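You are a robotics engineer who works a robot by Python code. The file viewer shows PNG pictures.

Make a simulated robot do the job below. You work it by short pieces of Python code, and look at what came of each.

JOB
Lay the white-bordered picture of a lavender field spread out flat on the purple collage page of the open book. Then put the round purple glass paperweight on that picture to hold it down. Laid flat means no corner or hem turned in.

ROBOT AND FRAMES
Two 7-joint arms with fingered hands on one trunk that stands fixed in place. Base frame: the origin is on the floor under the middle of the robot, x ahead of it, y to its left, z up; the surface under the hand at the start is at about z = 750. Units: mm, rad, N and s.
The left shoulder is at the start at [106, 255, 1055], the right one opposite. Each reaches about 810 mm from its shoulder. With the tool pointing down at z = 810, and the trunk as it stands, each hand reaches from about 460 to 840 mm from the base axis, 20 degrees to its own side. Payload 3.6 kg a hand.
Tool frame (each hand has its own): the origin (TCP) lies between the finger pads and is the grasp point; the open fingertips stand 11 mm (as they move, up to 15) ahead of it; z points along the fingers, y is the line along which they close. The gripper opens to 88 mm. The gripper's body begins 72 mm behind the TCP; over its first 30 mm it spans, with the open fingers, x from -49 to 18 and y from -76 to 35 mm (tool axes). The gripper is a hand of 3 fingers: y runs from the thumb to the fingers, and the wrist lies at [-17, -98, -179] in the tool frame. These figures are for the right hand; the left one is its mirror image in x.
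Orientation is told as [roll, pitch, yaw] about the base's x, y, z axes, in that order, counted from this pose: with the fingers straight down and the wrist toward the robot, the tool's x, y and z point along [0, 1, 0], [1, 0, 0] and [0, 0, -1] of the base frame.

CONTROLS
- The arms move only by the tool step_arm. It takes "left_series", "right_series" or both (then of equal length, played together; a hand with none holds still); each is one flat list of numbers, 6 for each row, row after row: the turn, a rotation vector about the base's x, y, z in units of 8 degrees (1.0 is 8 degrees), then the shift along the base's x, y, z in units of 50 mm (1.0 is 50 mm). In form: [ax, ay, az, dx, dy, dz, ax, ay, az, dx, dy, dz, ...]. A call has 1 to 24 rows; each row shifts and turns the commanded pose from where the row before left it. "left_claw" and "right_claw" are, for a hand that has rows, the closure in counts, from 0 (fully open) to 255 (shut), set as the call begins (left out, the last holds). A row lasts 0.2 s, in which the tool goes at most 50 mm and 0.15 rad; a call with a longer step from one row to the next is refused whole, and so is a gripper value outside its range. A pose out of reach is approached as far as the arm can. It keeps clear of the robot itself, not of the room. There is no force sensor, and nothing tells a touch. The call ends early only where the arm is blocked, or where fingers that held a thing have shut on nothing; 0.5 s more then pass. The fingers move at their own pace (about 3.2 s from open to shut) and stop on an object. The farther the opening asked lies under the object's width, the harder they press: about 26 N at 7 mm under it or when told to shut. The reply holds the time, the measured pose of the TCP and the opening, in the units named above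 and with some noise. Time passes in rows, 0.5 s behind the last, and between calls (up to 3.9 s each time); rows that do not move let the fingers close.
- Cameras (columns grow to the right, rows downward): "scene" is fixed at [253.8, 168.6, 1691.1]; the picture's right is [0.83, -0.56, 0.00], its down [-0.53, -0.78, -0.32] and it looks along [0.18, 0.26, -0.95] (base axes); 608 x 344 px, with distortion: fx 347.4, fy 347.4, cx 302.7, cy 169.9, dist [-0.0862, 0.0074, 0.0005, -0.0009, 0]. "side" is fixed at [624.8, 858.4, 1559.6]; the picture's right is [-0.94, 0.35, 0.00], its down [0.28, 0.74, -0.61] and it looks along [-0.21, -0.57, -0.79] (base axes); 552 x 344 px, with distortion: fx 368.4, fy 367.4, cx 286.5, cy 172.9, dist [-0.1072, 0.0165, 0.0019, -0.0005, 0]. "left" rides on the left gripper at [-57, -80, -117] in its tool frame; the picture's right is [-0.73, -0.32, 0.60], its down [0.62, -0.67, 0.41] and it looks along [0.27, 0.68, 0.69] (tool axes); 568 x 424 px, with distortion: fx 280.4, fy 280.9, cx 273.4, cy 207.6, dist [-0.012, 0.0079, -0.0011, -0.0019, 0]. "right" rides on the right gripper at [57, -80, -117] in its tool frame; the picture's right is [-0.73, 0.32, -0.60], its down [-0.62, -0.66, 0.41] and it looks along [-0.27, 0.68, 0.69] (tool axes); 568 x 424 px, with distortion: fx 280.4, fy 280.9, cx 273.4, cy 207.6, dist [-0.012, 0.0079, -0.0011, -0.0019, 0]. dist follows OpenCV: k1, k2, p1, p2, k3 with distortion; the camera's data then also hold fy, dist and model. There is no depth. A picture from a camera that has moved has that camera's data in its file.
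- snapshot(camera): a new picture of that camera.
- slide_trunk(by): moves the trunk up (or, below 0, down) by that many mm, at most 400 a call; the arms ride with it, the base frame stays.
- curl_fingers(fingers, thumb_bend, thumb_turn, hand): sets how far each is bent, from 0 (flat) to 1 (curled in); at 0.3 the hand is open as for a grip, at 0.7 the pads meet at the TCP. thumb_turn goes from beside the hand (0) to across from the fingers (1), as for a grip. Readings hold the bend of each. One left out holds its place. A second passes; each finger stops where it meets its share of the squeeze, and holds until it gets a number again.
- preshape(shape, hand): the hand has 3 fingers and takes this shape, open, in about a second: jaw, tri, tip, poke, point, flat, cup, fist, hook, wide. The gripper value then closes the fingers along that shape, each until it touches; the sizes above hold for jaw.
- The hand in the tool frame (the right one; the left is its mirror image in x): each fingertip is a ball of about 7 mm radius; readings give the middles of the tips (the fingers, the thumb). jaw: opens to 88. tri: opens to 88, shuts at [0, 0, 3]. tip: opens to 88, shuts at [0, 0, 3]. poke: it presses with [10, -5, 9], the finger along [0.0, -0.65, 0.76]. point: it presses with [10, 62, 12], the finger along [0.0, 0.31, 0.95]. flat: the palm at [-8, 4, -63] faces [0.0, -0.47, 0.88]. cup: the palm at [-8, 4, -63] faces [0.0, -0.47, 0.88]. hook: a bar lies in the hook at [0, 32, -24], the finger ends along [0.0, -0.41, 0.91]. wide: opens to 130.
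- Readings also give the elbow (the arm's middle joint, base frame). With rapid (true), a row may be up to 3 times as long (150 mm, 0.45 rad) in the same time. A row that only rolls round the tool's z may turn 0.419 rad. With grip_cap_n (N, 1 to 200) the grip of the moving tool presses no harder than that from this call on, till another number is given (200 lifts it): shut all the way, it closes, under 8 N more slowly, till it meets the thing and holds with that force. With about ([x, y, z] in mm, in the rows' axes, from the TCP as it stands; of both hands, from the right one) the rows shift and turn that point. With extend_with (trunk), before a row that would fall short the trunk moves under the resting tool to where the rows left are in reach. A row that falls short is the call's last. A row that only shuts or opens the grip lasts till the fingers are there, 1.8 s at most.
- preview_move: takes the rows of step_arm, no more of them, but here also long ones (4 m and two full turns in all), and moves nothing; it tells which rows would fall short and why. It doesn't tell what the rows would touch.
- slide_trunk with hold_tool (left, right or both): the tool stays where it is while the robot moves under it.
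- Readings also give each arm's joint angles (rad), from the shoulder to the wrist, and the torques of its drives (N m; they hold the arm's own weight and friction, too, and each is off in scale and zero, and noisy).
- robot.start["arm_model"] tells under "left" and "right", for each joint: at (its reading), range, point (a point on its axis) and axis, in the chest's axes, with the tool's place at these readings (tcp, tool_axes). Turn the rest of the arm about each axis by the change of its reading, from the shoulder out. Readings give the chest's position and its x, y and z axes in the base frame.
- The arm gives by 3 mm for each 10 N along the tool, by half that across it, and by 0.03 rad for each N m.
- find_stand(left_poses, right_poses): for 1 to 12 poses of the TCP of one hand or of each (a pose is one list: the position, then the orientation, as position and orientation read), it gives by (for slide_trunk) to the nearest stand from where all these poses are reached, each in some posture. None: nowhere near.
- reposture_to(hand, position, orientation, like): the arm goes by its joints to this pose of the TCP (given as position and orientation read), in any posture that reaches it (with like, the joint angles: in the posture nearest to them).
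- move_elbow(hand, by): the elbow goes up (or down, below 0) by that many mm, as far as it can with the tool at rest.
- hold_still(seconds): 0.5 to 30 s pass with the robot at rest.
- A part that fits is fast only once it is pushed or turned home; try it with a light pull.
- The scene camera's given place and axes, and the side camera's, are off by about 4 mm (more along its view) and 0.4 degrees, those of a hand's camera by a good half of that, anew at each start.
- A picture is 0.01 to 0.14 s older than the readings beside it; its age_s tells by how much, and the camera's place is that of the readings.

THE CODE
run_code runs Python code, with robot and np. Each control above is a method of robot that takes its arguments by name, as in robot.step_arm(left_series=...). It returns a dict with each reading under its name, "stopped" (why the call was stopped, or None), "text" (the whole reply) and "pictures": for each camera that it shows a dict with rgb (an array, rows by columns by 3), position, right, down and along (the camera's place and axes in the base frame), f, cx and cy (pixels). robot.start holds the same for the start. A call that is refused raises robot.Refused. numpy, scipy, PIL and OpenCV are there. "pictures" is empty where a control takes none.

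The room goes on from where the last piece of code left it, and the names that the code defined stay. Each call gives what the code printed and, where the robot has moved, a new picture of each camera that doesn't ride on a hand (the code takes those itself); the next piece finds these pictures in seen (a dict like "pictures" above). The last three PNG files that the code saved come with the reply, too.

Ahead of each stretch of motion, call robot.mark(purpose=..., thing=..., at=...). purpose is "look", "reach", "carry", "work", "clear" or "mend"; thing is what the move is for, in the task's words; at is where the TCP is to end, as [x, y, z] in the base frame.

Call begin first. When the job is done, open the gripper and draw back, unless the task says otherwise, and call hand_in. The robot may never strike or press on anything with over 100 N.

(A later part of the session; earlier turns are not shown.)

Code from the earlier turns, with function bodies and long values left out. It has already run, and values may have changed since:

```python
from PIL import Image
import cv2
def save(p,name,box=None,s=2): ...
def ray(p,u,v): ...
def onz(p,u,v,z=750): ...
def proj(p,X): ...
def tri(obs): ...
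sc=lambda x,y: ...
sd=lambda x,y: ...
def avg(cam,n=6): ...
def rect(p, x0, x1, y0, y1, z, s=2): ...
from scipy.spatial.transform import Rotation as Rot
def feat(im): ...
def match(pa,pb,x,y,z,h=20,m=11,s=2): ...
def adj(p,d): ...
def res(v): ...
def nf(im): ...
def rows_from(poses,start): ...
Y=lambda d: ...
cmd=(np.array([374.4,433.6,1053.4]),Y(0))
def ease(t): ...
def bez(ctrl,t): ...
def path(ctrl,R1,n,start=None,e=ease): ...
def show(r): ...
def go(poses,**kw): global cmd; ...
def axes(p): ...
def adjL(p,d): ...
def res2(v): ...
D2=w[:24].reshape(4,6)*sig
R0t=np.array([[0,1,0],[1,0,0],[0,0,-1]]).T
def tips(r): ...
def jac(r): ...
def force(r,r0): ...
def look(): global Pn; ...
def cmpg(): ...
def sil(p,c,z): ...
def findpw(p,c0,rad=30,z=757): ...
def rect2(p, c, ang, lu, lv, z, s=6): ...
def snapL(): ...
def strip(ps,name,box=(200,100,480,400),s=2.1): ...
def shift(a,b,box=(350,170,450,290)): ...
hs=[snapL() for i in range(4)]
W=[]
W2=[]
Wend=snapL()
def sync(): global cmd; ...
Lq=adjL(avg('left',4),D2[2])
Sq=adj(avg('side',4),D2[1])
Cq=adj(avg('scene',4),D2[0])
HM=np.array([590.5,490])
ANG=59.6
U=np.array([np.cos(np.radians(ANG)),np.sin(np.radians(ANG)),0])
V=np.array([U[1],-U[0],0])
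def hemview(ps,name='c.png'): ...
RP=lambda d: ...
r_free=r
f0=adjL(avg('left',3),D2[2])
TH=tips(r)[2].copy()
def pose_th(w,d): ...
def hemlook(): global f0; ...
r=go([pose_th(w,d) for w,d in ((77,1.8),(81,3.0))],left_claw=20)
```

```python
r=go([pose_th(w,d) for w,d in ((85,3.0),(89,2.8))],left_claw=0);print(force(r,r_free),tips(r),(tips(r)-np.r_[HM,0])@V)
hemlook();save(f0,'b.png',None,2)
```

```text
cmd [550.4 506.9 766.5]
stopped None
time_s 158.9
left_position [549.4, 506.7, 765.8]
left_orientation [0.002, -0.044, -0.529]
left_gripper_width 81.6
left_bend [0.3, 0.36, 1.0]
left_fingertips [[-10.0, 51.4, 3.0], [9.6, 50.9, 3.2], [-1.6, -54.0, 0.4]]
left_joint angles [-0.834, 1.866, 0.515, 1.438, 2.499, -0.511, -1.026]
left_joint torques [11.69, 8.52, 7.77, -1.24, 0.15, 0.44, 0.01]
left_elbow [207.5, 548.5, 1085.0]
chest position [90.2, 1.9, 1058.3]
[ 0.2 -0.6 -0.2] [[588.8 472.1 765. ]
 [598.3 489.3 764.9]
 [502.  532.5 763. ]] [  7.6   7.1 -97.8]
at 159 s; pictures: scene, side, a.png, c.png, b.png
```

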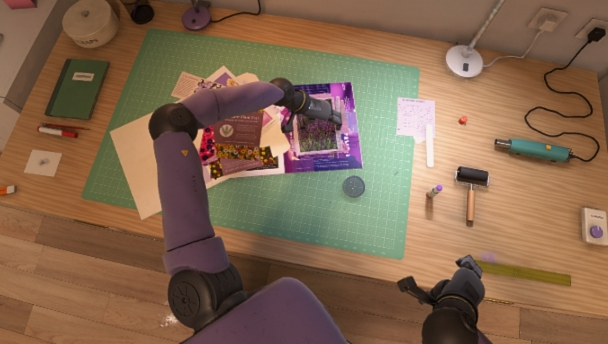

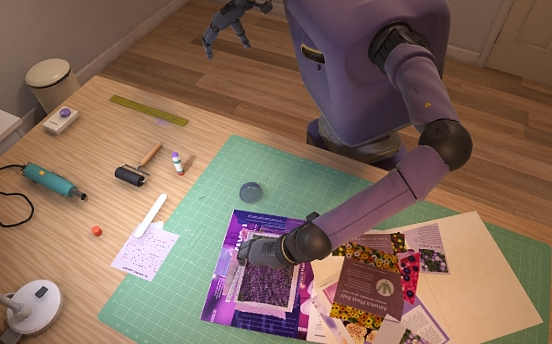

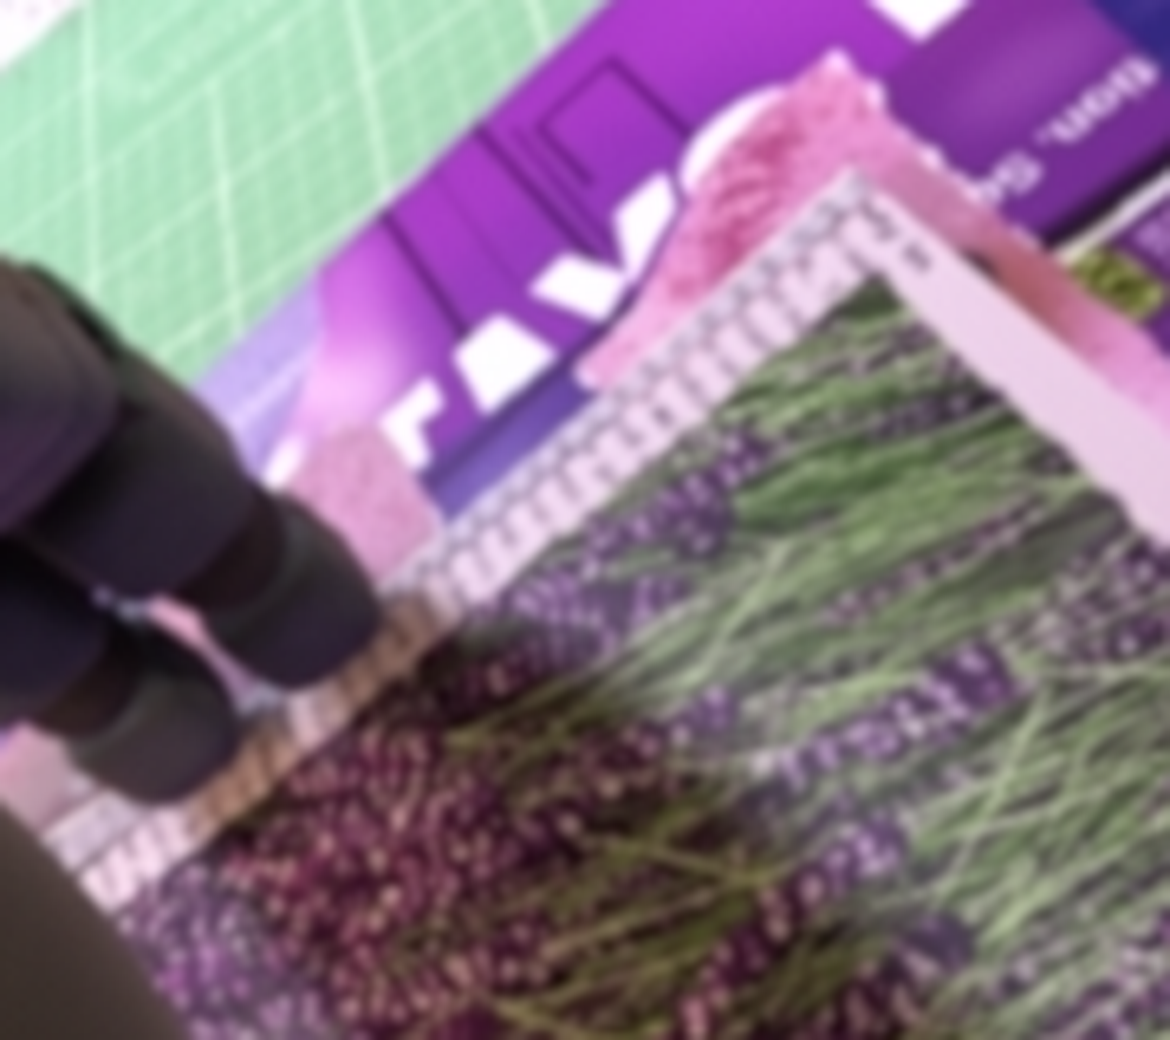

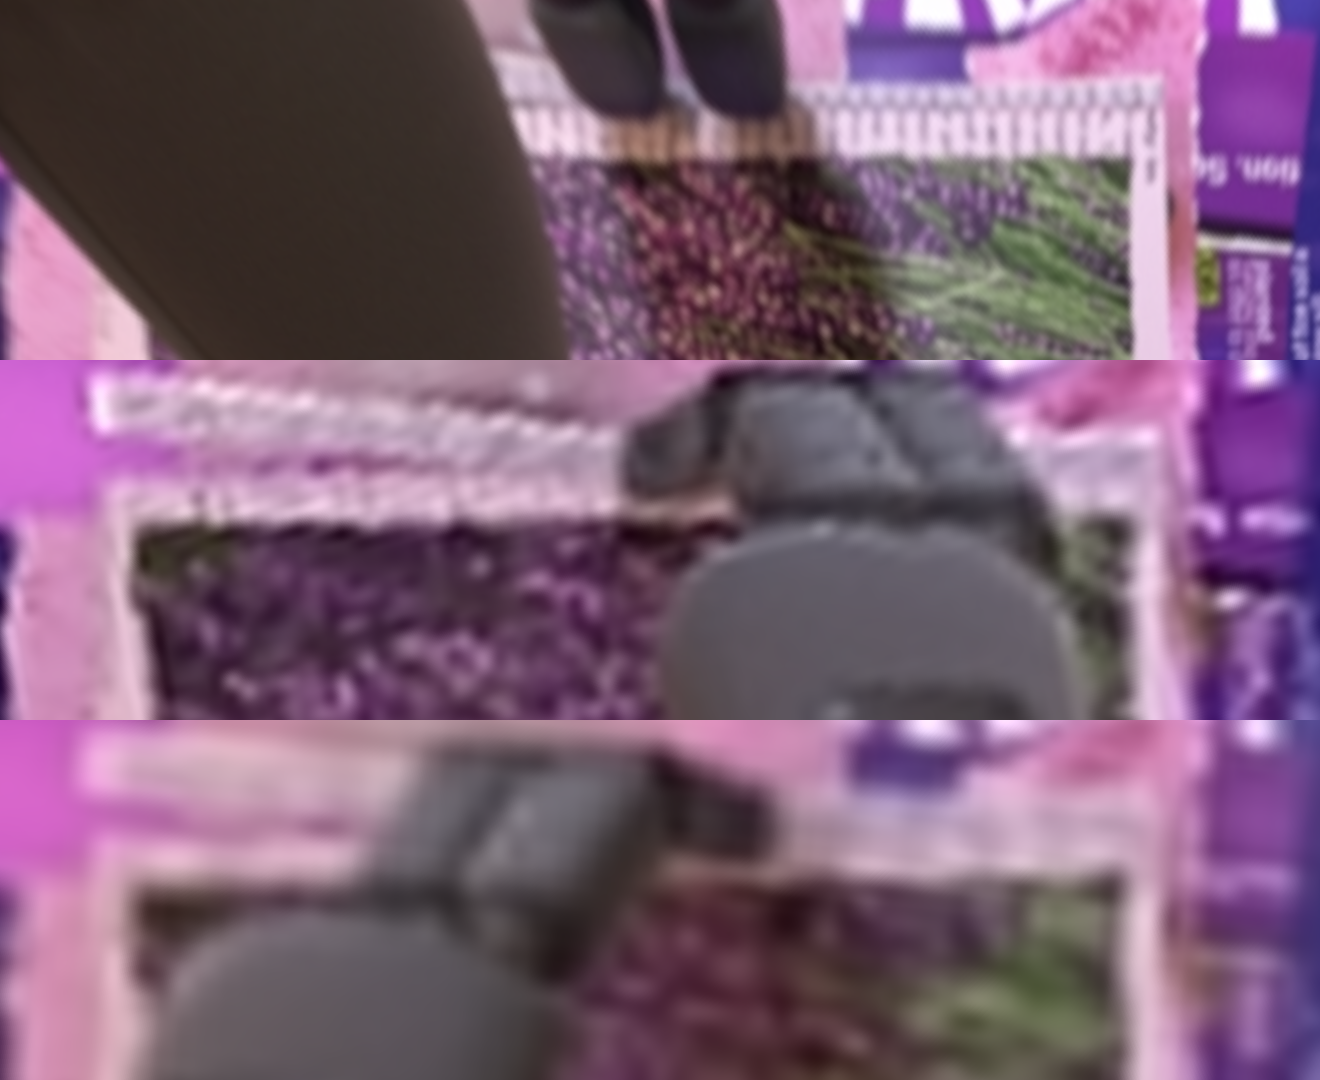

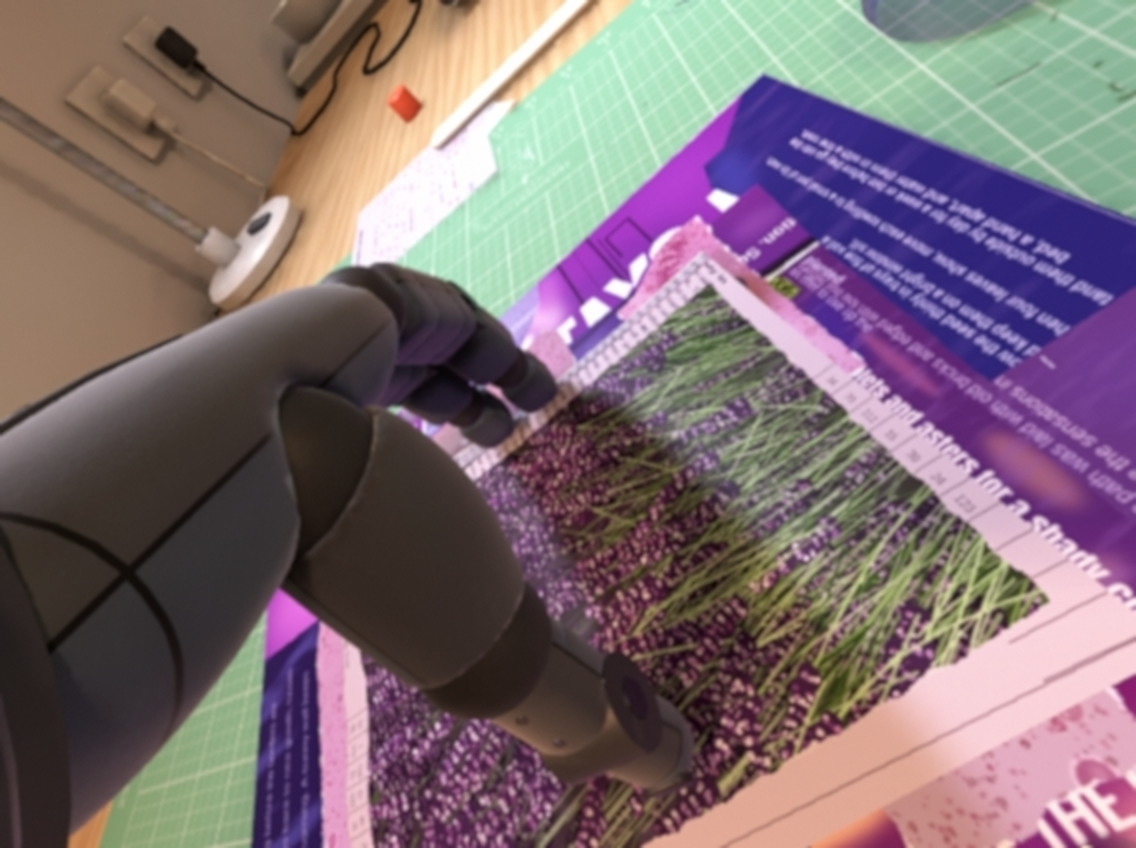

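```python
robot.mark(purpose='reach',thing='round purple glass paperweight',at=[520,306,765])
ps=path([cmd[0]+[0,0,75],(525,330,850),(519.5,306,808)],Y(-26),12)
t=robot.preview_move(left_series=rows_from(ps,cmd))['text'];print(t)
r=go(ps)
look()
Sq=adj(avg('side',5),D2[1]);Cq=adj(avg('scene',5),D2[0])
Image.fromarray(np.hstack([rect2(p,(553,514),60,(-150,150),(-120,120),757.3,3) for p in [Cq,Sq]])).save('b.png')
Image.fromarray(rect(Pn['left'],465,575,251,361,753.7,8)).save('a.png')
L=[hs[-1]]+W+W2+[Wend]
ims=[rect2(p,(641.5,520),55.3,(-75,15),(-40,60),757.3,4) for p in L]
Image.fromarray(np.vstack([np.hstack(ims[:5]),np.hstack(ims[5:])])).save('c.png')
for p in L:
    g=np.asarray(p['rgb'],float).min(2)[247:268,280:300];w=np.clip(g-150,0,None);yy,xx=np.mgrid[247:268,280:300];print(round((w*xx).sum()/w.sum(),2),round((w*yy).sum()/w.sum(),2))
```

```text
every row is in reach
left fingertips at the last pose, as now bent (base frame): [[561.0, 275.0, 805.0], [570.0, 293.0, 805.0], [471.0, 330.0, 808.0]]
cmd [519.5 306.  808. ]
stopped None
time_s 162.5
left_position [520.1, 305.1, 808.1]
left_orientation [0.002, 0.0, -0.453]
left_gripper_width 85.8
left_bend [0.3, 0.32, 0.97]
left_fingertips [[-10.0, 51.4, 3.0], [9.6, 50.9, 3.2], [0.1, -52.4, 0.9]]
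left_joint angles [-0.469, 2.562, -0.002, 2.091, 2.656, 0.168, -0.45]
left_joint torques [14.27, 7.57, 4.19, -2.38, -0.1, 0.61, 0.09]
left_elbow [295.7, 426.4, 1238.1]
chest position [90.8, 1.0, 1057.2]
288.38 253.52
289.89 253.28
289.83 253.21
288.94 253.15
288.94 254.12
288.01 255.02
287.53 255.45
287.03 255.73
286.73 256.79
286.17 257.37
at 163 s; pictures: scene, side, b.png, a.png, c.png
```

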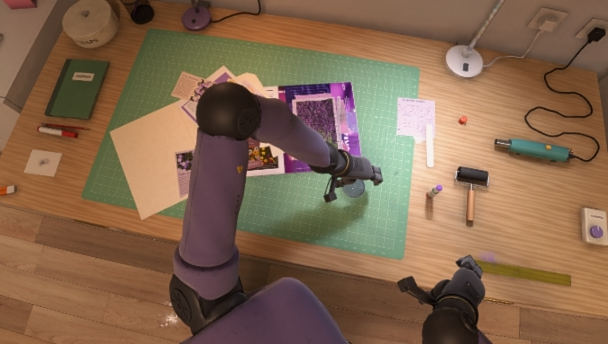

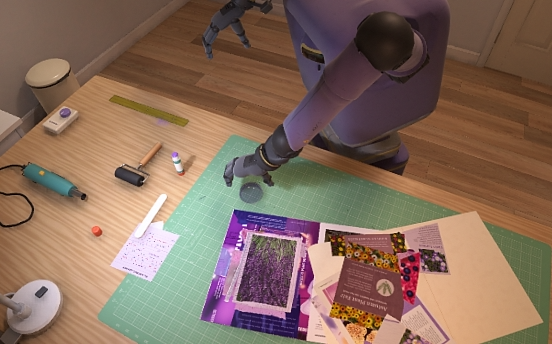

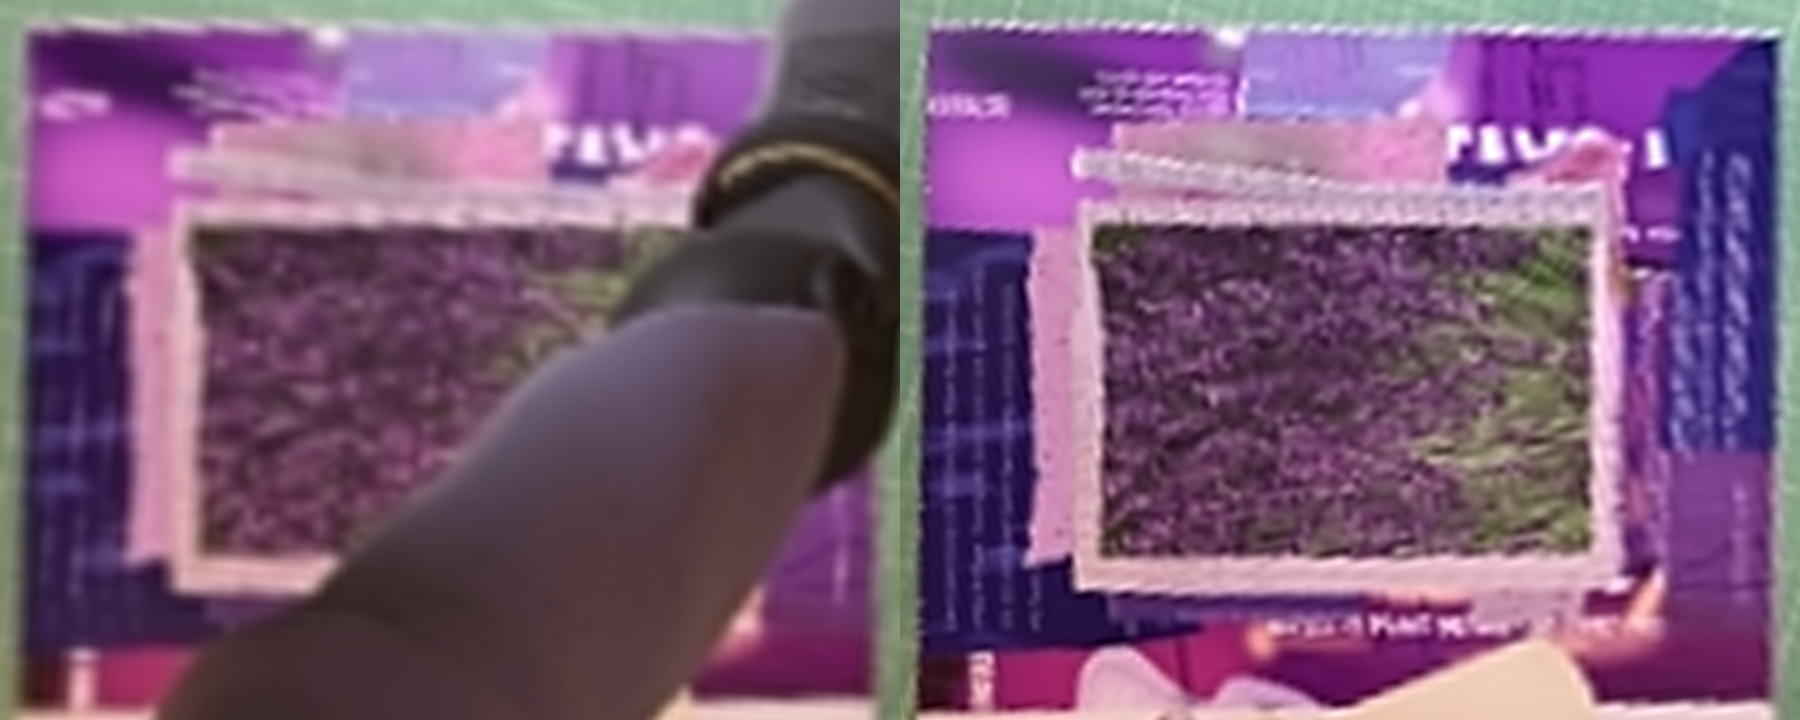

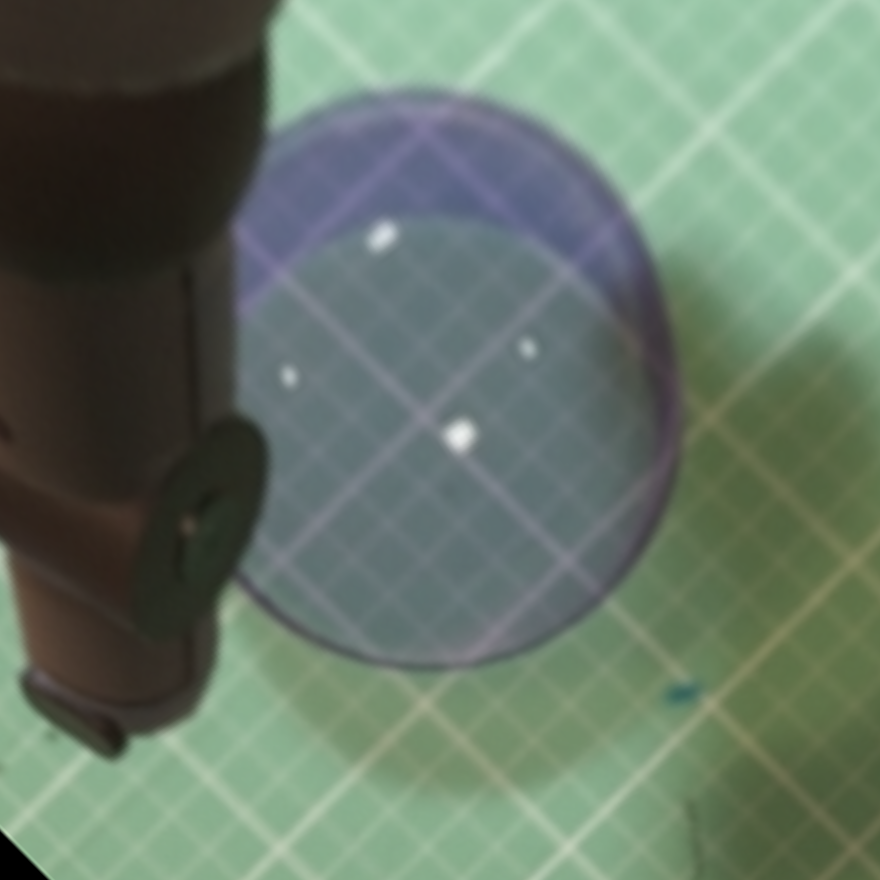

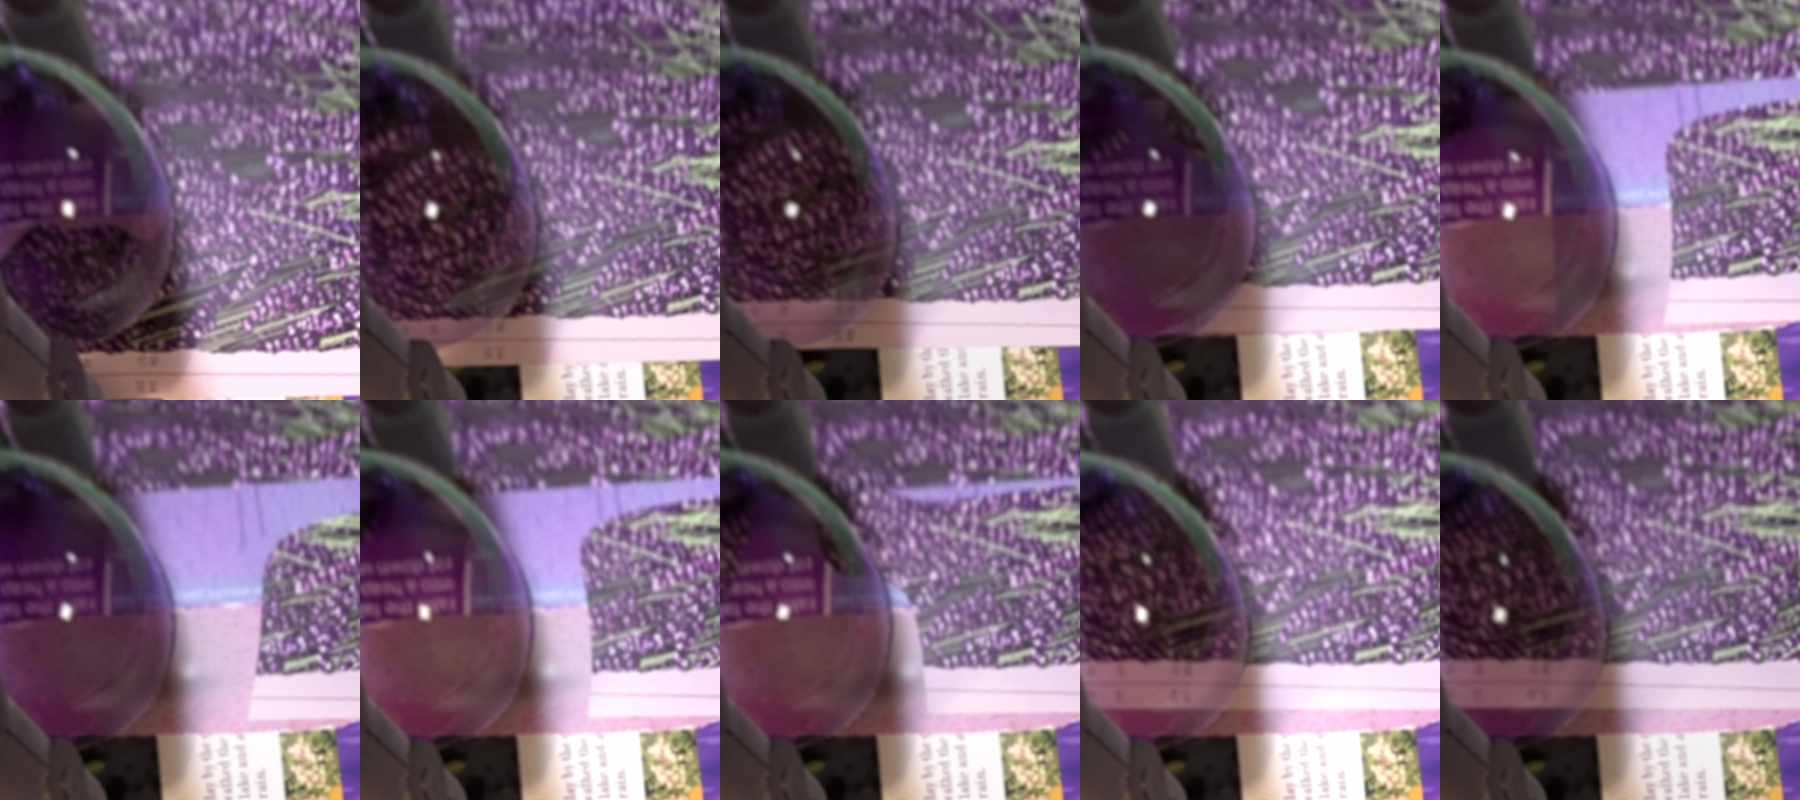

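```python
r=go(path([(520.2,307.8,790),(520.2,307.8,764.2)],cmd[1],6),left_claw=25);print(tips(r))
r=go([cmd]*8,left_claw=255,grip_cap_n=200);print(tips(r))
G0=snapL();save(G0,'a.png',None,2)
Image.fromarray(rect(G0,465,575,251,361,753.7,8)).save('b.png')
```

```text
cmd [520.2 307.8 764.2]
stopped None
time_s 164.2
left_position [520.6, 306.7, 764.8]
left_orientation [0.004, -0.002, -0.453]
left_gripper_width 79.9
left_bend [0.34, 0.33, 0.98]
left_fingertips [[-10.2, 47.2, 4.0], [10.9, 46.9, 3.7], [-0.2, -47.4, 1.8]]
left_joint angles [-0.623, 2.534, 0.037, 2.044, 2.667, 0.251, -0.511]
left_joint torques [14.6, 5.74, 4.25, -1.97, -0.04, 0.48, 0.01]
left_elbow [317.5, 433.5, 1204.5]
chest position [90.7, 1.3, 1060.0]
[[558.6 276.9 760.9]
 [567.6 296.  761.2]
 [477.9 327.3 762.9]]
cmd [520.2 307.8 764.2]
stopped None
time_s 167.1
left_position [520.4, 306.7, 765.0]
left_orientation [0.002, 0.002, -0.453]
left_gripper_width 47.9
left_bend [0.46, 0.49, 1.0]
left_fingertips [[-9.6, 34.2, 2.4], [9.9, 34.1, 2.7], [0.3, -33.1, 2.6]]
left_joint angles [-0.625, 2.536, 0.037, 2.042, 2.667, 0.248, -0.511]
left_joint torques [14.82, 6.2, 3.69, -1.62, -0.09, 0.47, 0.04]
left_elbow [317.5, 433.5, 1204.5]
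chest position [90.4, 1.3, 1060.1]
[[546.9 283.1 762.5]
 [555.4 300.7 762.3]
 [490.8 321.5 762.5]]
at 167 s; pictures: scene, side, a.png, b.png
```

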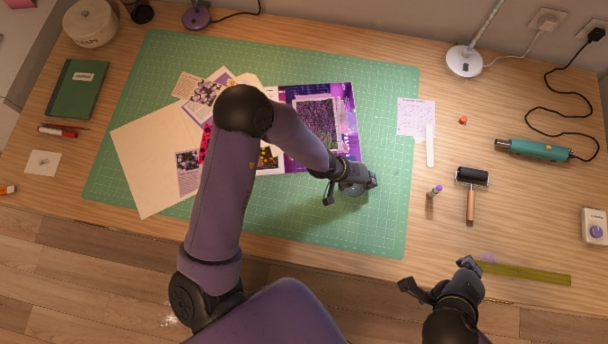

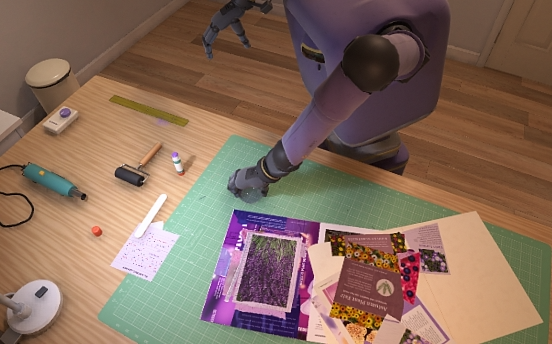

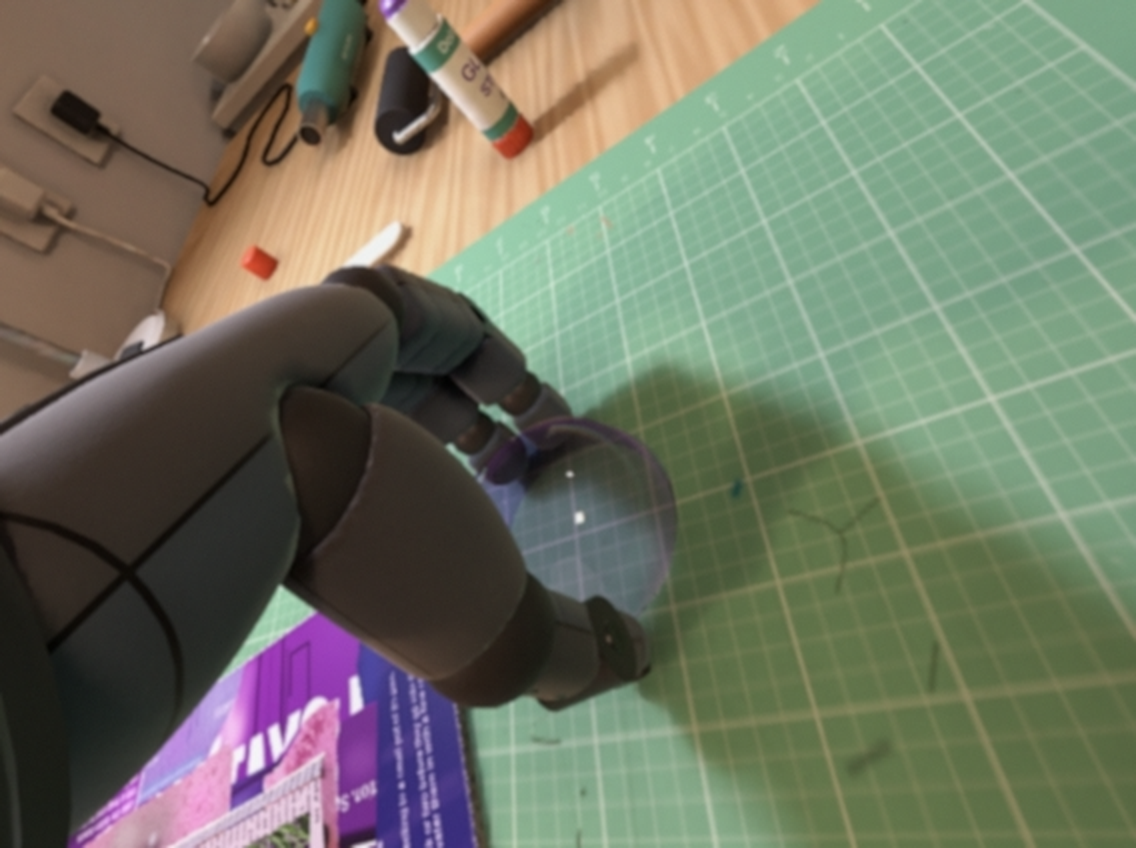

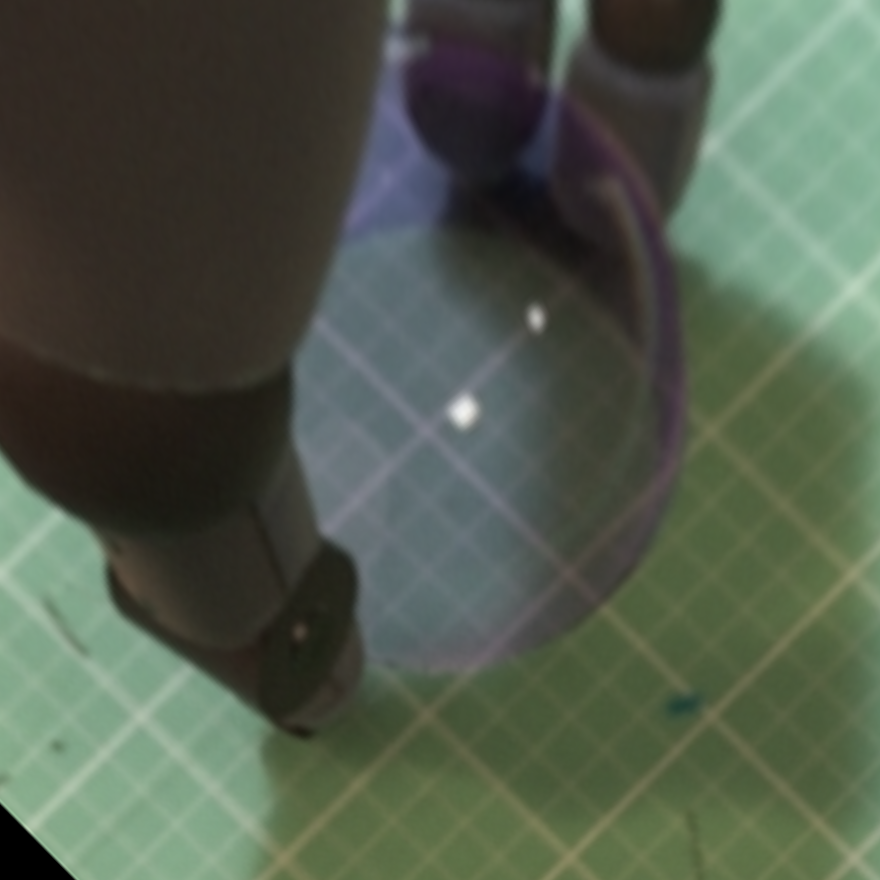

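```python
robot.mark(purpose='carry',thing='round purple glass paperweight',at=[518,557,768])
r=go(path([cmd[0]+[0,0,14]],cmd[1],3))
if r['left_gripper_width']>45.5:
    ps=path([(520,325,800),(518.2,557,800),(518.2,557,785),(518.2,557,771)],Y(-22),13)
    t=robot.preview_move(left_series=rows_from(ps,cmd))['text'];print(t)
    if 'every row' in t:r=go(ps);r_d=r
look();cmpg()
Image.fromarray(rect2(Pn['left'],(553,514),60,(-100,80),(-120,60),757.3,5)).save('b.png')
```

```text
cmd [520.2 307.8 778.2]
stopped None
time_s 168.2
left_position [519.5, 307.6, 779.2]
left_orientation [0.002, 0.0, -0.453]
left_gripper_width 47.9
left_bend [0.46, 0.49, 1.0]
left_fingertips [[-9.6, 34.2, 2.4], [9.9, 34.1, 2.7], [0.3, -33.1, 2.6]]
left_joint angles [-0.574, 2.536, 0.021, 2.059, 2.667, 0.223, -0.501]
left_joint torques [15.54, 7.32, 4.77, -2.39, -0.06, 0.62, 0.1]
left_elbow [309.4, 433.2, 1215.6]
chest position [90.5, 1.4, 1060.1]
every row is in reach
left fingertips at the last pose, as now bent (base frame): [[546.0, 535.0, 768.0], [553.0, 554.0, 768.0], [487.0, 569.0, 768.0]]
cmd [518.2 557.  771. ]
stopped None
time_s 171.6
left_position [516.9, 557.6, 771.8]
left_orientation [0.007, 0.002, -0.385]
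left_gripper_width 47.9
left_bend [0.46, 0.49, 1.0]
left_fingertips [[-9.6, 34.2, 2.4], [9.9, 34.1, 2.7], [0.3, -33.1, 2.6]]
left_joint angles [-0.538, 1.806, 0.209, 1.44, 2.417, -0.522, -0.901]
left_joint torques [12.05, 14.01, 7.92, -1.56, 0.13, 0.42, 0.11]
left_elbow [182.3, 555.8, 1090.3]
chest position [91.1, 1.6, 1058.2]
at 172 s; pictures: scene, side, a.png, c.png, b.png
```

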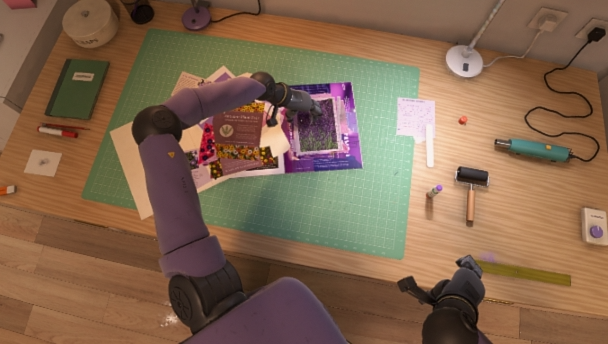

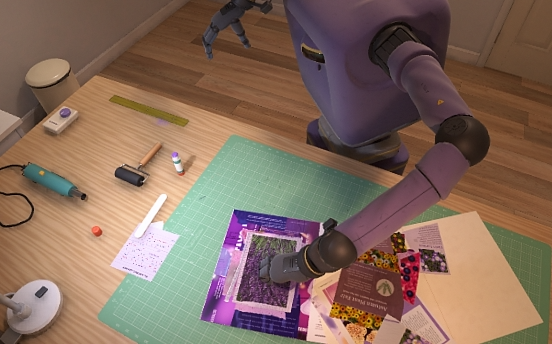

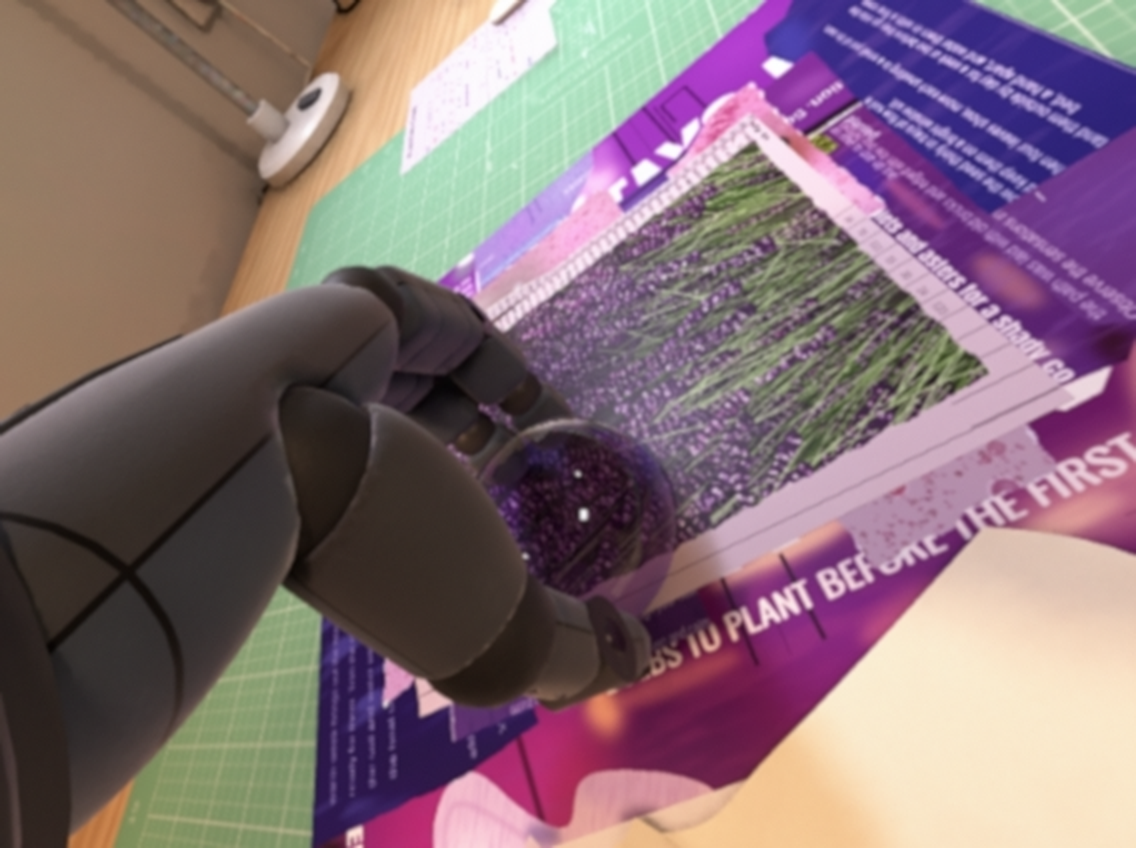

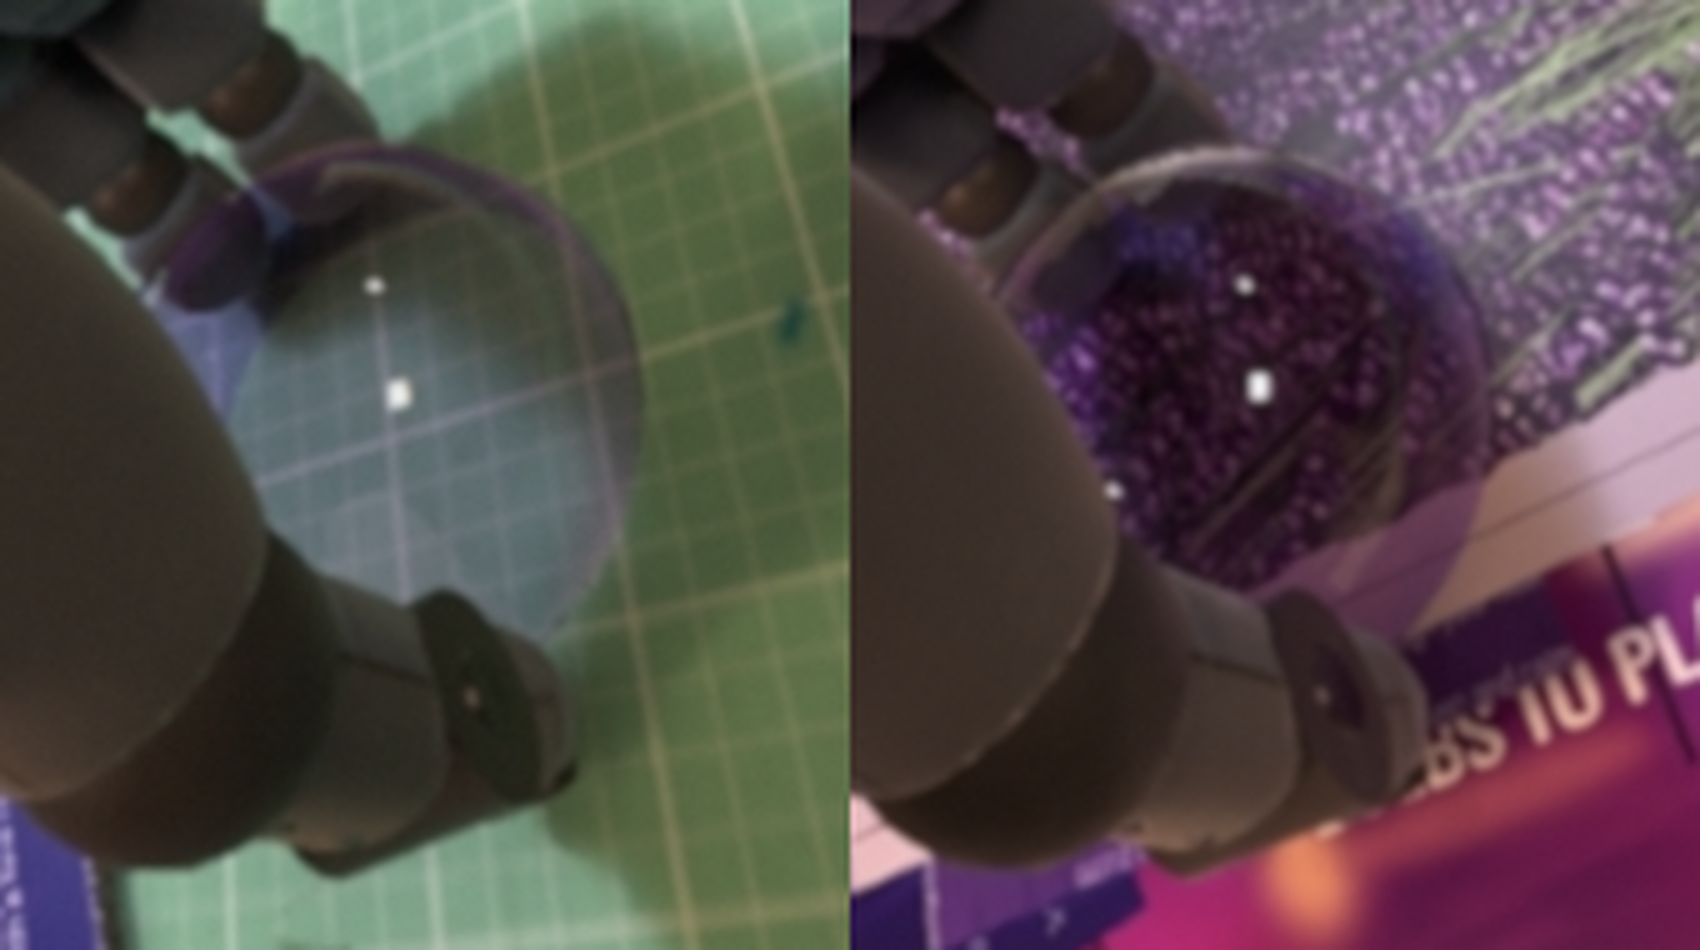

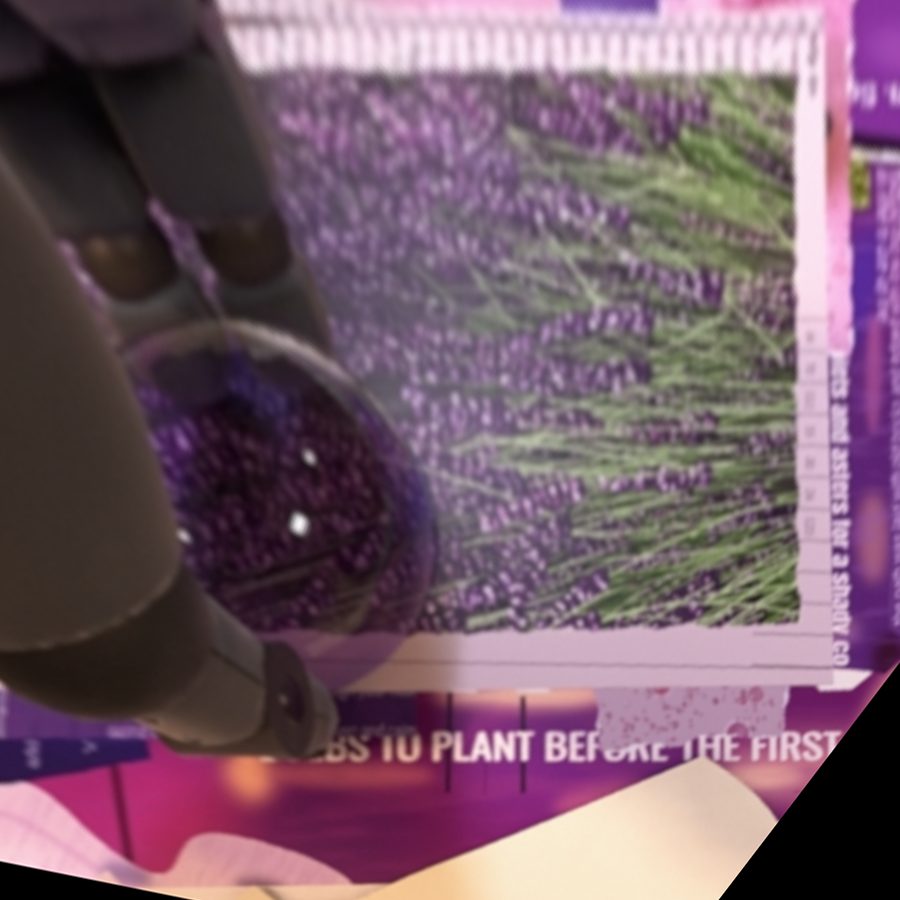

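```python
for dz in [-2.8,-1.0,-0.8,-0.8]:
    r=go([(cmd[0]+[0,0,dz],cmd[1])]);F=force(r,r_d);print('F',F)
    if F[2]>3:break
f0=snapL();save(f0,'a.png',None,2)
Image.fromarray(rect2(f0,(553,514),60,(-100,80),(-120,60),757.3,5)).save('b.png')
```

```text
cmd [518.2 557.  768.2]
stopped None
time_s 172.1
left_position [518.3, 558.4, 769.2]
left_orientation [0.007, 0.0, -0.385]
left_gripper_width 47.9
left_bend [0.46, 0.49, 1.0]
left_fingertips [[-9.6, 34.2, 2.4], [9.9, 34.1, 2.7], [0.3, -33.1, 2.6]]
left_joint angles [-0.555, 1.806, 0.222, 1.438, 2.424, -0.517, -0.909]
left_joint torques [10.75, 14.52, 7.16, -1.91, 0.1, 0.4, 0.03]
left_elbow [181.5, 554.7, 1091.4]
chest position [91.0, 1.5, 1058.3]
F [-0.2 -0.6  1.8]
cmd [518.2 557.  767.2]
stopped None
time_s 172.4
left_position [517.6, 557.2, 769.5]
left_orientation [0.007, 0.002, -0.385]
left_gripper_width 47.9
left_bend [0.46, 0.49, 1.0]
left_fingertips [[-9.6, 34.2, 2.4], [9.9, 34.1, 2.7], [0.3, -33.1, 2.6]]
left_joint angles [-0.548, 1.806, 0.215, 1.442, 2.419, -0.515, -0.904]
left_joint torques [10.89, 13.01, 6.7, -1.19, 0.05, 0.33, 0.1]
left_elbow [179.6, 556.6, 1092.0]
chest position [91.0, 1.4, 1058.3]
F [-0.8  0.4  4. ]
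at 172 s; pictures: scene, side, a.png, b.png
```

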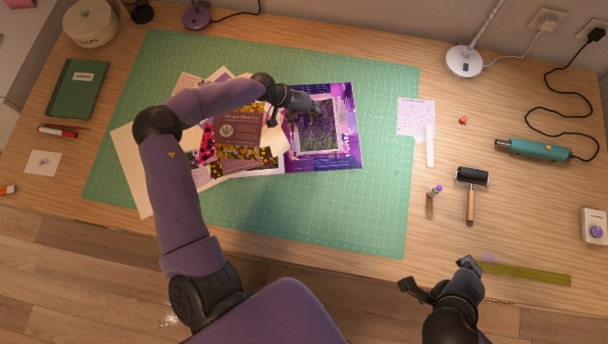

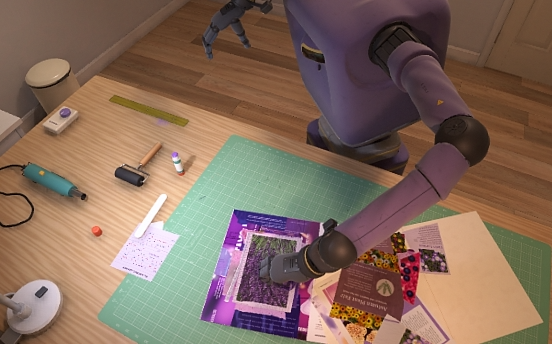

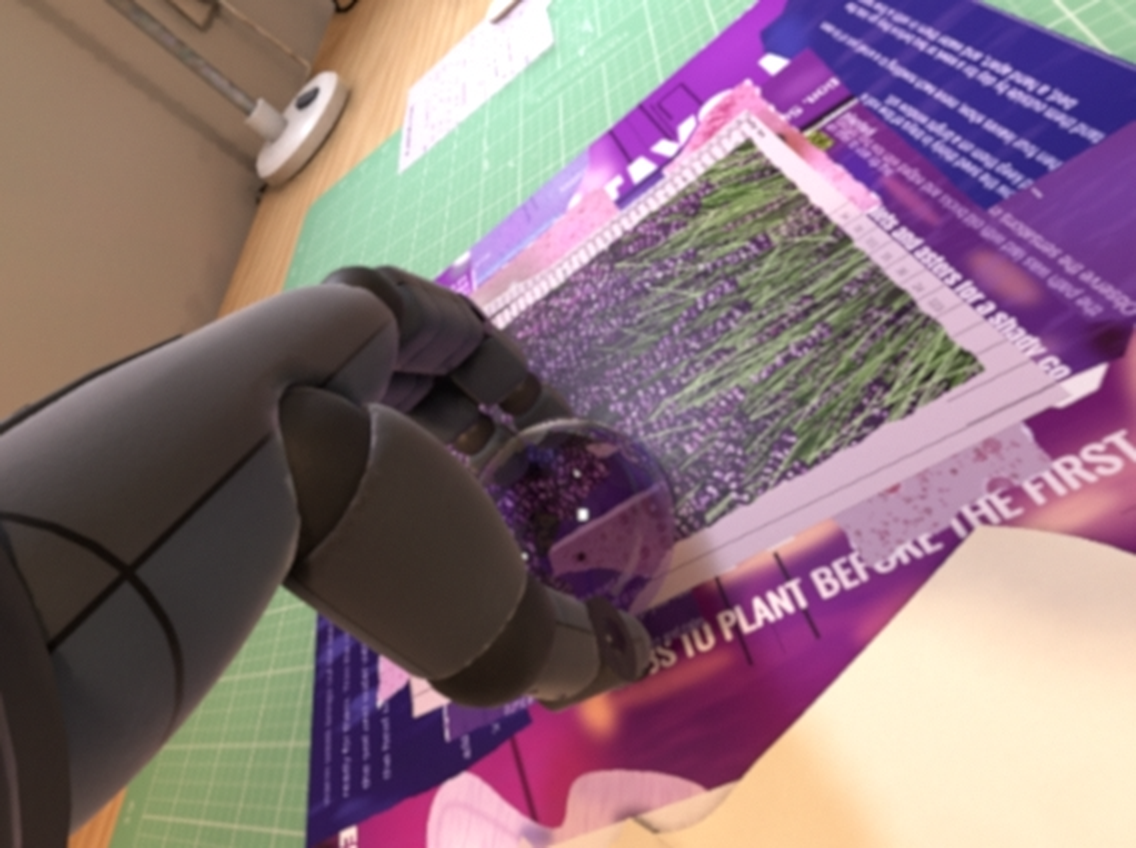

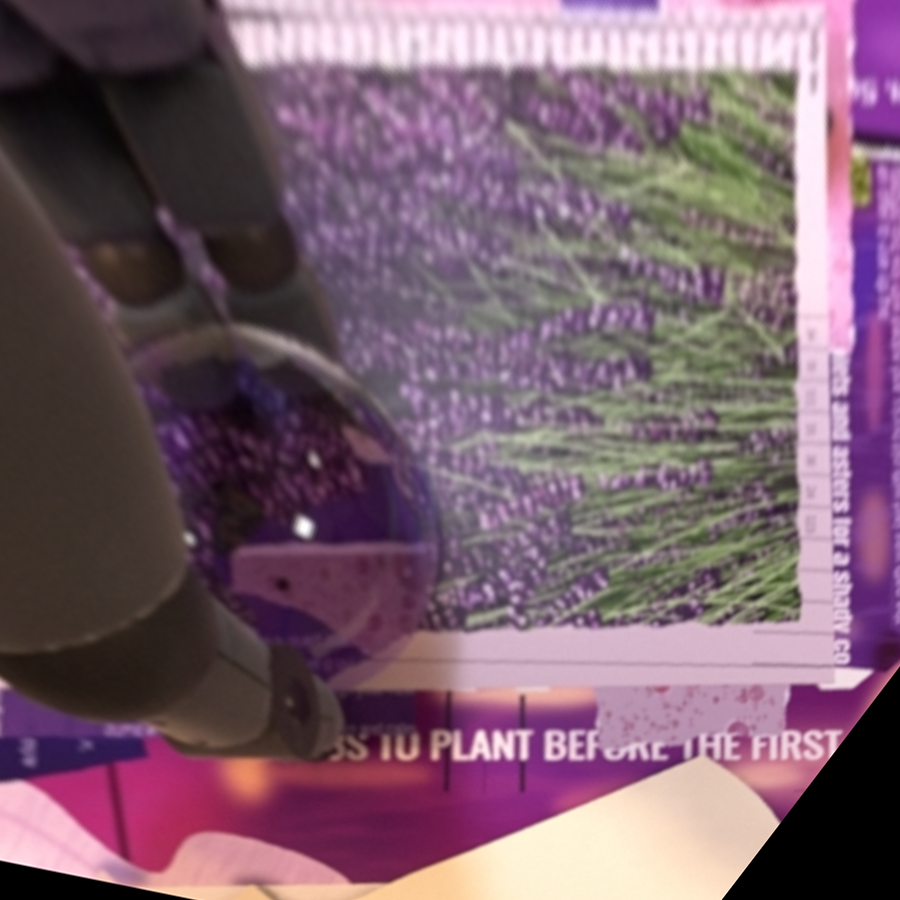

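```python
robot.mark(purpose='clear',thing='round purple glass paperweight',at=[430,560,920])
r=go([cmd]*2,left_claw=255,grip_cap_n=2)
r=go([cmd]*2,left_claw=70)
def R5(p):
    q=dict(p)
    for k in ['position','right','down','along']:q[k]=f0[k]
    return rect2(q,(553,514),60,(-100,80),(-120,60),757.3,5)
def tm(a,b,box,m=90):
    x0,y0,x1,y1=box;g=lambda i:cv2.copyMakeBorder(feat(i),m,m,m,m,cv2.BORDER_CONSTANT)
    s=cv2.matchTemplate(g(b)[y0:y1+2*m,x0:x1+2*m],feat(a)[y0:y1,x0:x1],cv2.TM_CCOEFF_NORMED);i,j=np.unravel_index(s.argmax(),s.shape)
    return 'du %.1f dv %.1f (%.2f)'%(-(j-m)/5,-(i-m)/5,s.max())
def hl(p):
    g=np.asarray(p['rgb'],float).min(2)[244:268,278:304];w=np.clip(g-160,0,None);yy,xx=np.mgrid[244:268,278:304];return round((w*xx).sum()/(w.sum()+1e-9),2),round((w*yy).sum()/(w.sum()+1e-9),2)
I0=R5(f0);print(hl(f0))
K=[snapL() for i in range(8)]
for p in K: print(p['age_s'],tm(I0,R5(p),(480,300,650,600)),tm(I0,R5(p),(650,90,790,400)),hl(p))
Image.fromarray(np.hstack([R5(K[0]),R5(K[-1])])).save('b.png')
Image.fromarray(rect2(adj(robot.snapshot(camera='side')['pictures']['side'],D2[1]),(553,514),60,(-150,150),(-120,120),757.3,3)).save('c.png')
```

```text
cmd [518.2 557.  767.2]
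stopped None
time_s 173.3
left_position [517.6, 557.0, 769.6]
left_orientation [0.007, 0.0, -0.385]
left_gripper_width 54.2
left_bend [0.45, 0.46, 0.99]
left_fingertips [[-10.0, 35.3, 4.1], [9.7, 35.1, 3.5], [-0.1, -35.7, 2.8]]
left_joint angles [-0.546, 1.805, 0.215, 1.443, 2.419, -0.515, -0.904]
left_joint torques [9.77, 12.77, 6.46, -1.28, 0.03, 0.18, 0.04]
left_elbow [177.3, 555.7, 1090.8]
chest position [91.0, 1.3, 1058.3]
cmd [518.2 557.  767.2]
stopped None
time_s 174.4
left_position [517.4, 556.6, 767.2]
left_orientation [0.007, 0.002, -0.385]
left_gripper_width 64.0
left_bend [0.41, 0.41, 0.99]
left_fingertips [[-10.3, 39.0, 3.6], [9.8, 38.8, 3.6], [0.2, -39.7, 3.4]]
left_joint angles [-0.555, 1.805, 0.218, 1.442, 2.423, -0.513, -0.908]
left_joint torques [10.68, 14.46, 7.33, -1.57, 0.12, 0.39, 0.09]
left_elbow [177.3, 555.7, 1090.8]
chest position [91.0, 1.4, 1058.2]
(np.float64(291.03), np.float64(256.83))
0.104 du 1.0 dv 1.8 (0.95) du 0.6 dv 2.4 (0.96) (np.float64(288.55), np.float64(256.88))
0.077 du 1.0 dv 1.8 (0.95) du 0.6 dv 2.6 (0.96) (np.float64(287.96), np.float64(256.45))
0.083 du 1.0 dv 2.0 (0.95) du 0.8 dv 2.8 (0.95) (np.float64(287.05), np.float64(255.82))
0.089 du 1.0 dv 2.2 (0.95) du 0.8 dv 3.0 (0.95) (np.float64(287.05), np.float64(255.1))
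0.095 du 1.2 dv 2.4 (0.95) du 1.0 dv 3.2 (0.94) (np.float64(287.03), np.float64(255.54))
0.077 du 1.2 dv 2.4 (0.96) du 1.2 dv 3.2 (0.94) (np.float64(287.02), np.float64(255.33))
0.083 du 1.2 dv 2.6 (0.95) du 1.4 dv 3.4 (0.94) (np.float64(287.09), np.float64(255.22))
0.089 du 1.4 dv 2.8 (0.95) du 1.4 dv 3.8 (0.94) (np.float64(287.03), np.float64(255.13))
at 181 s; pictures: scene, side, b.png, c.png
```

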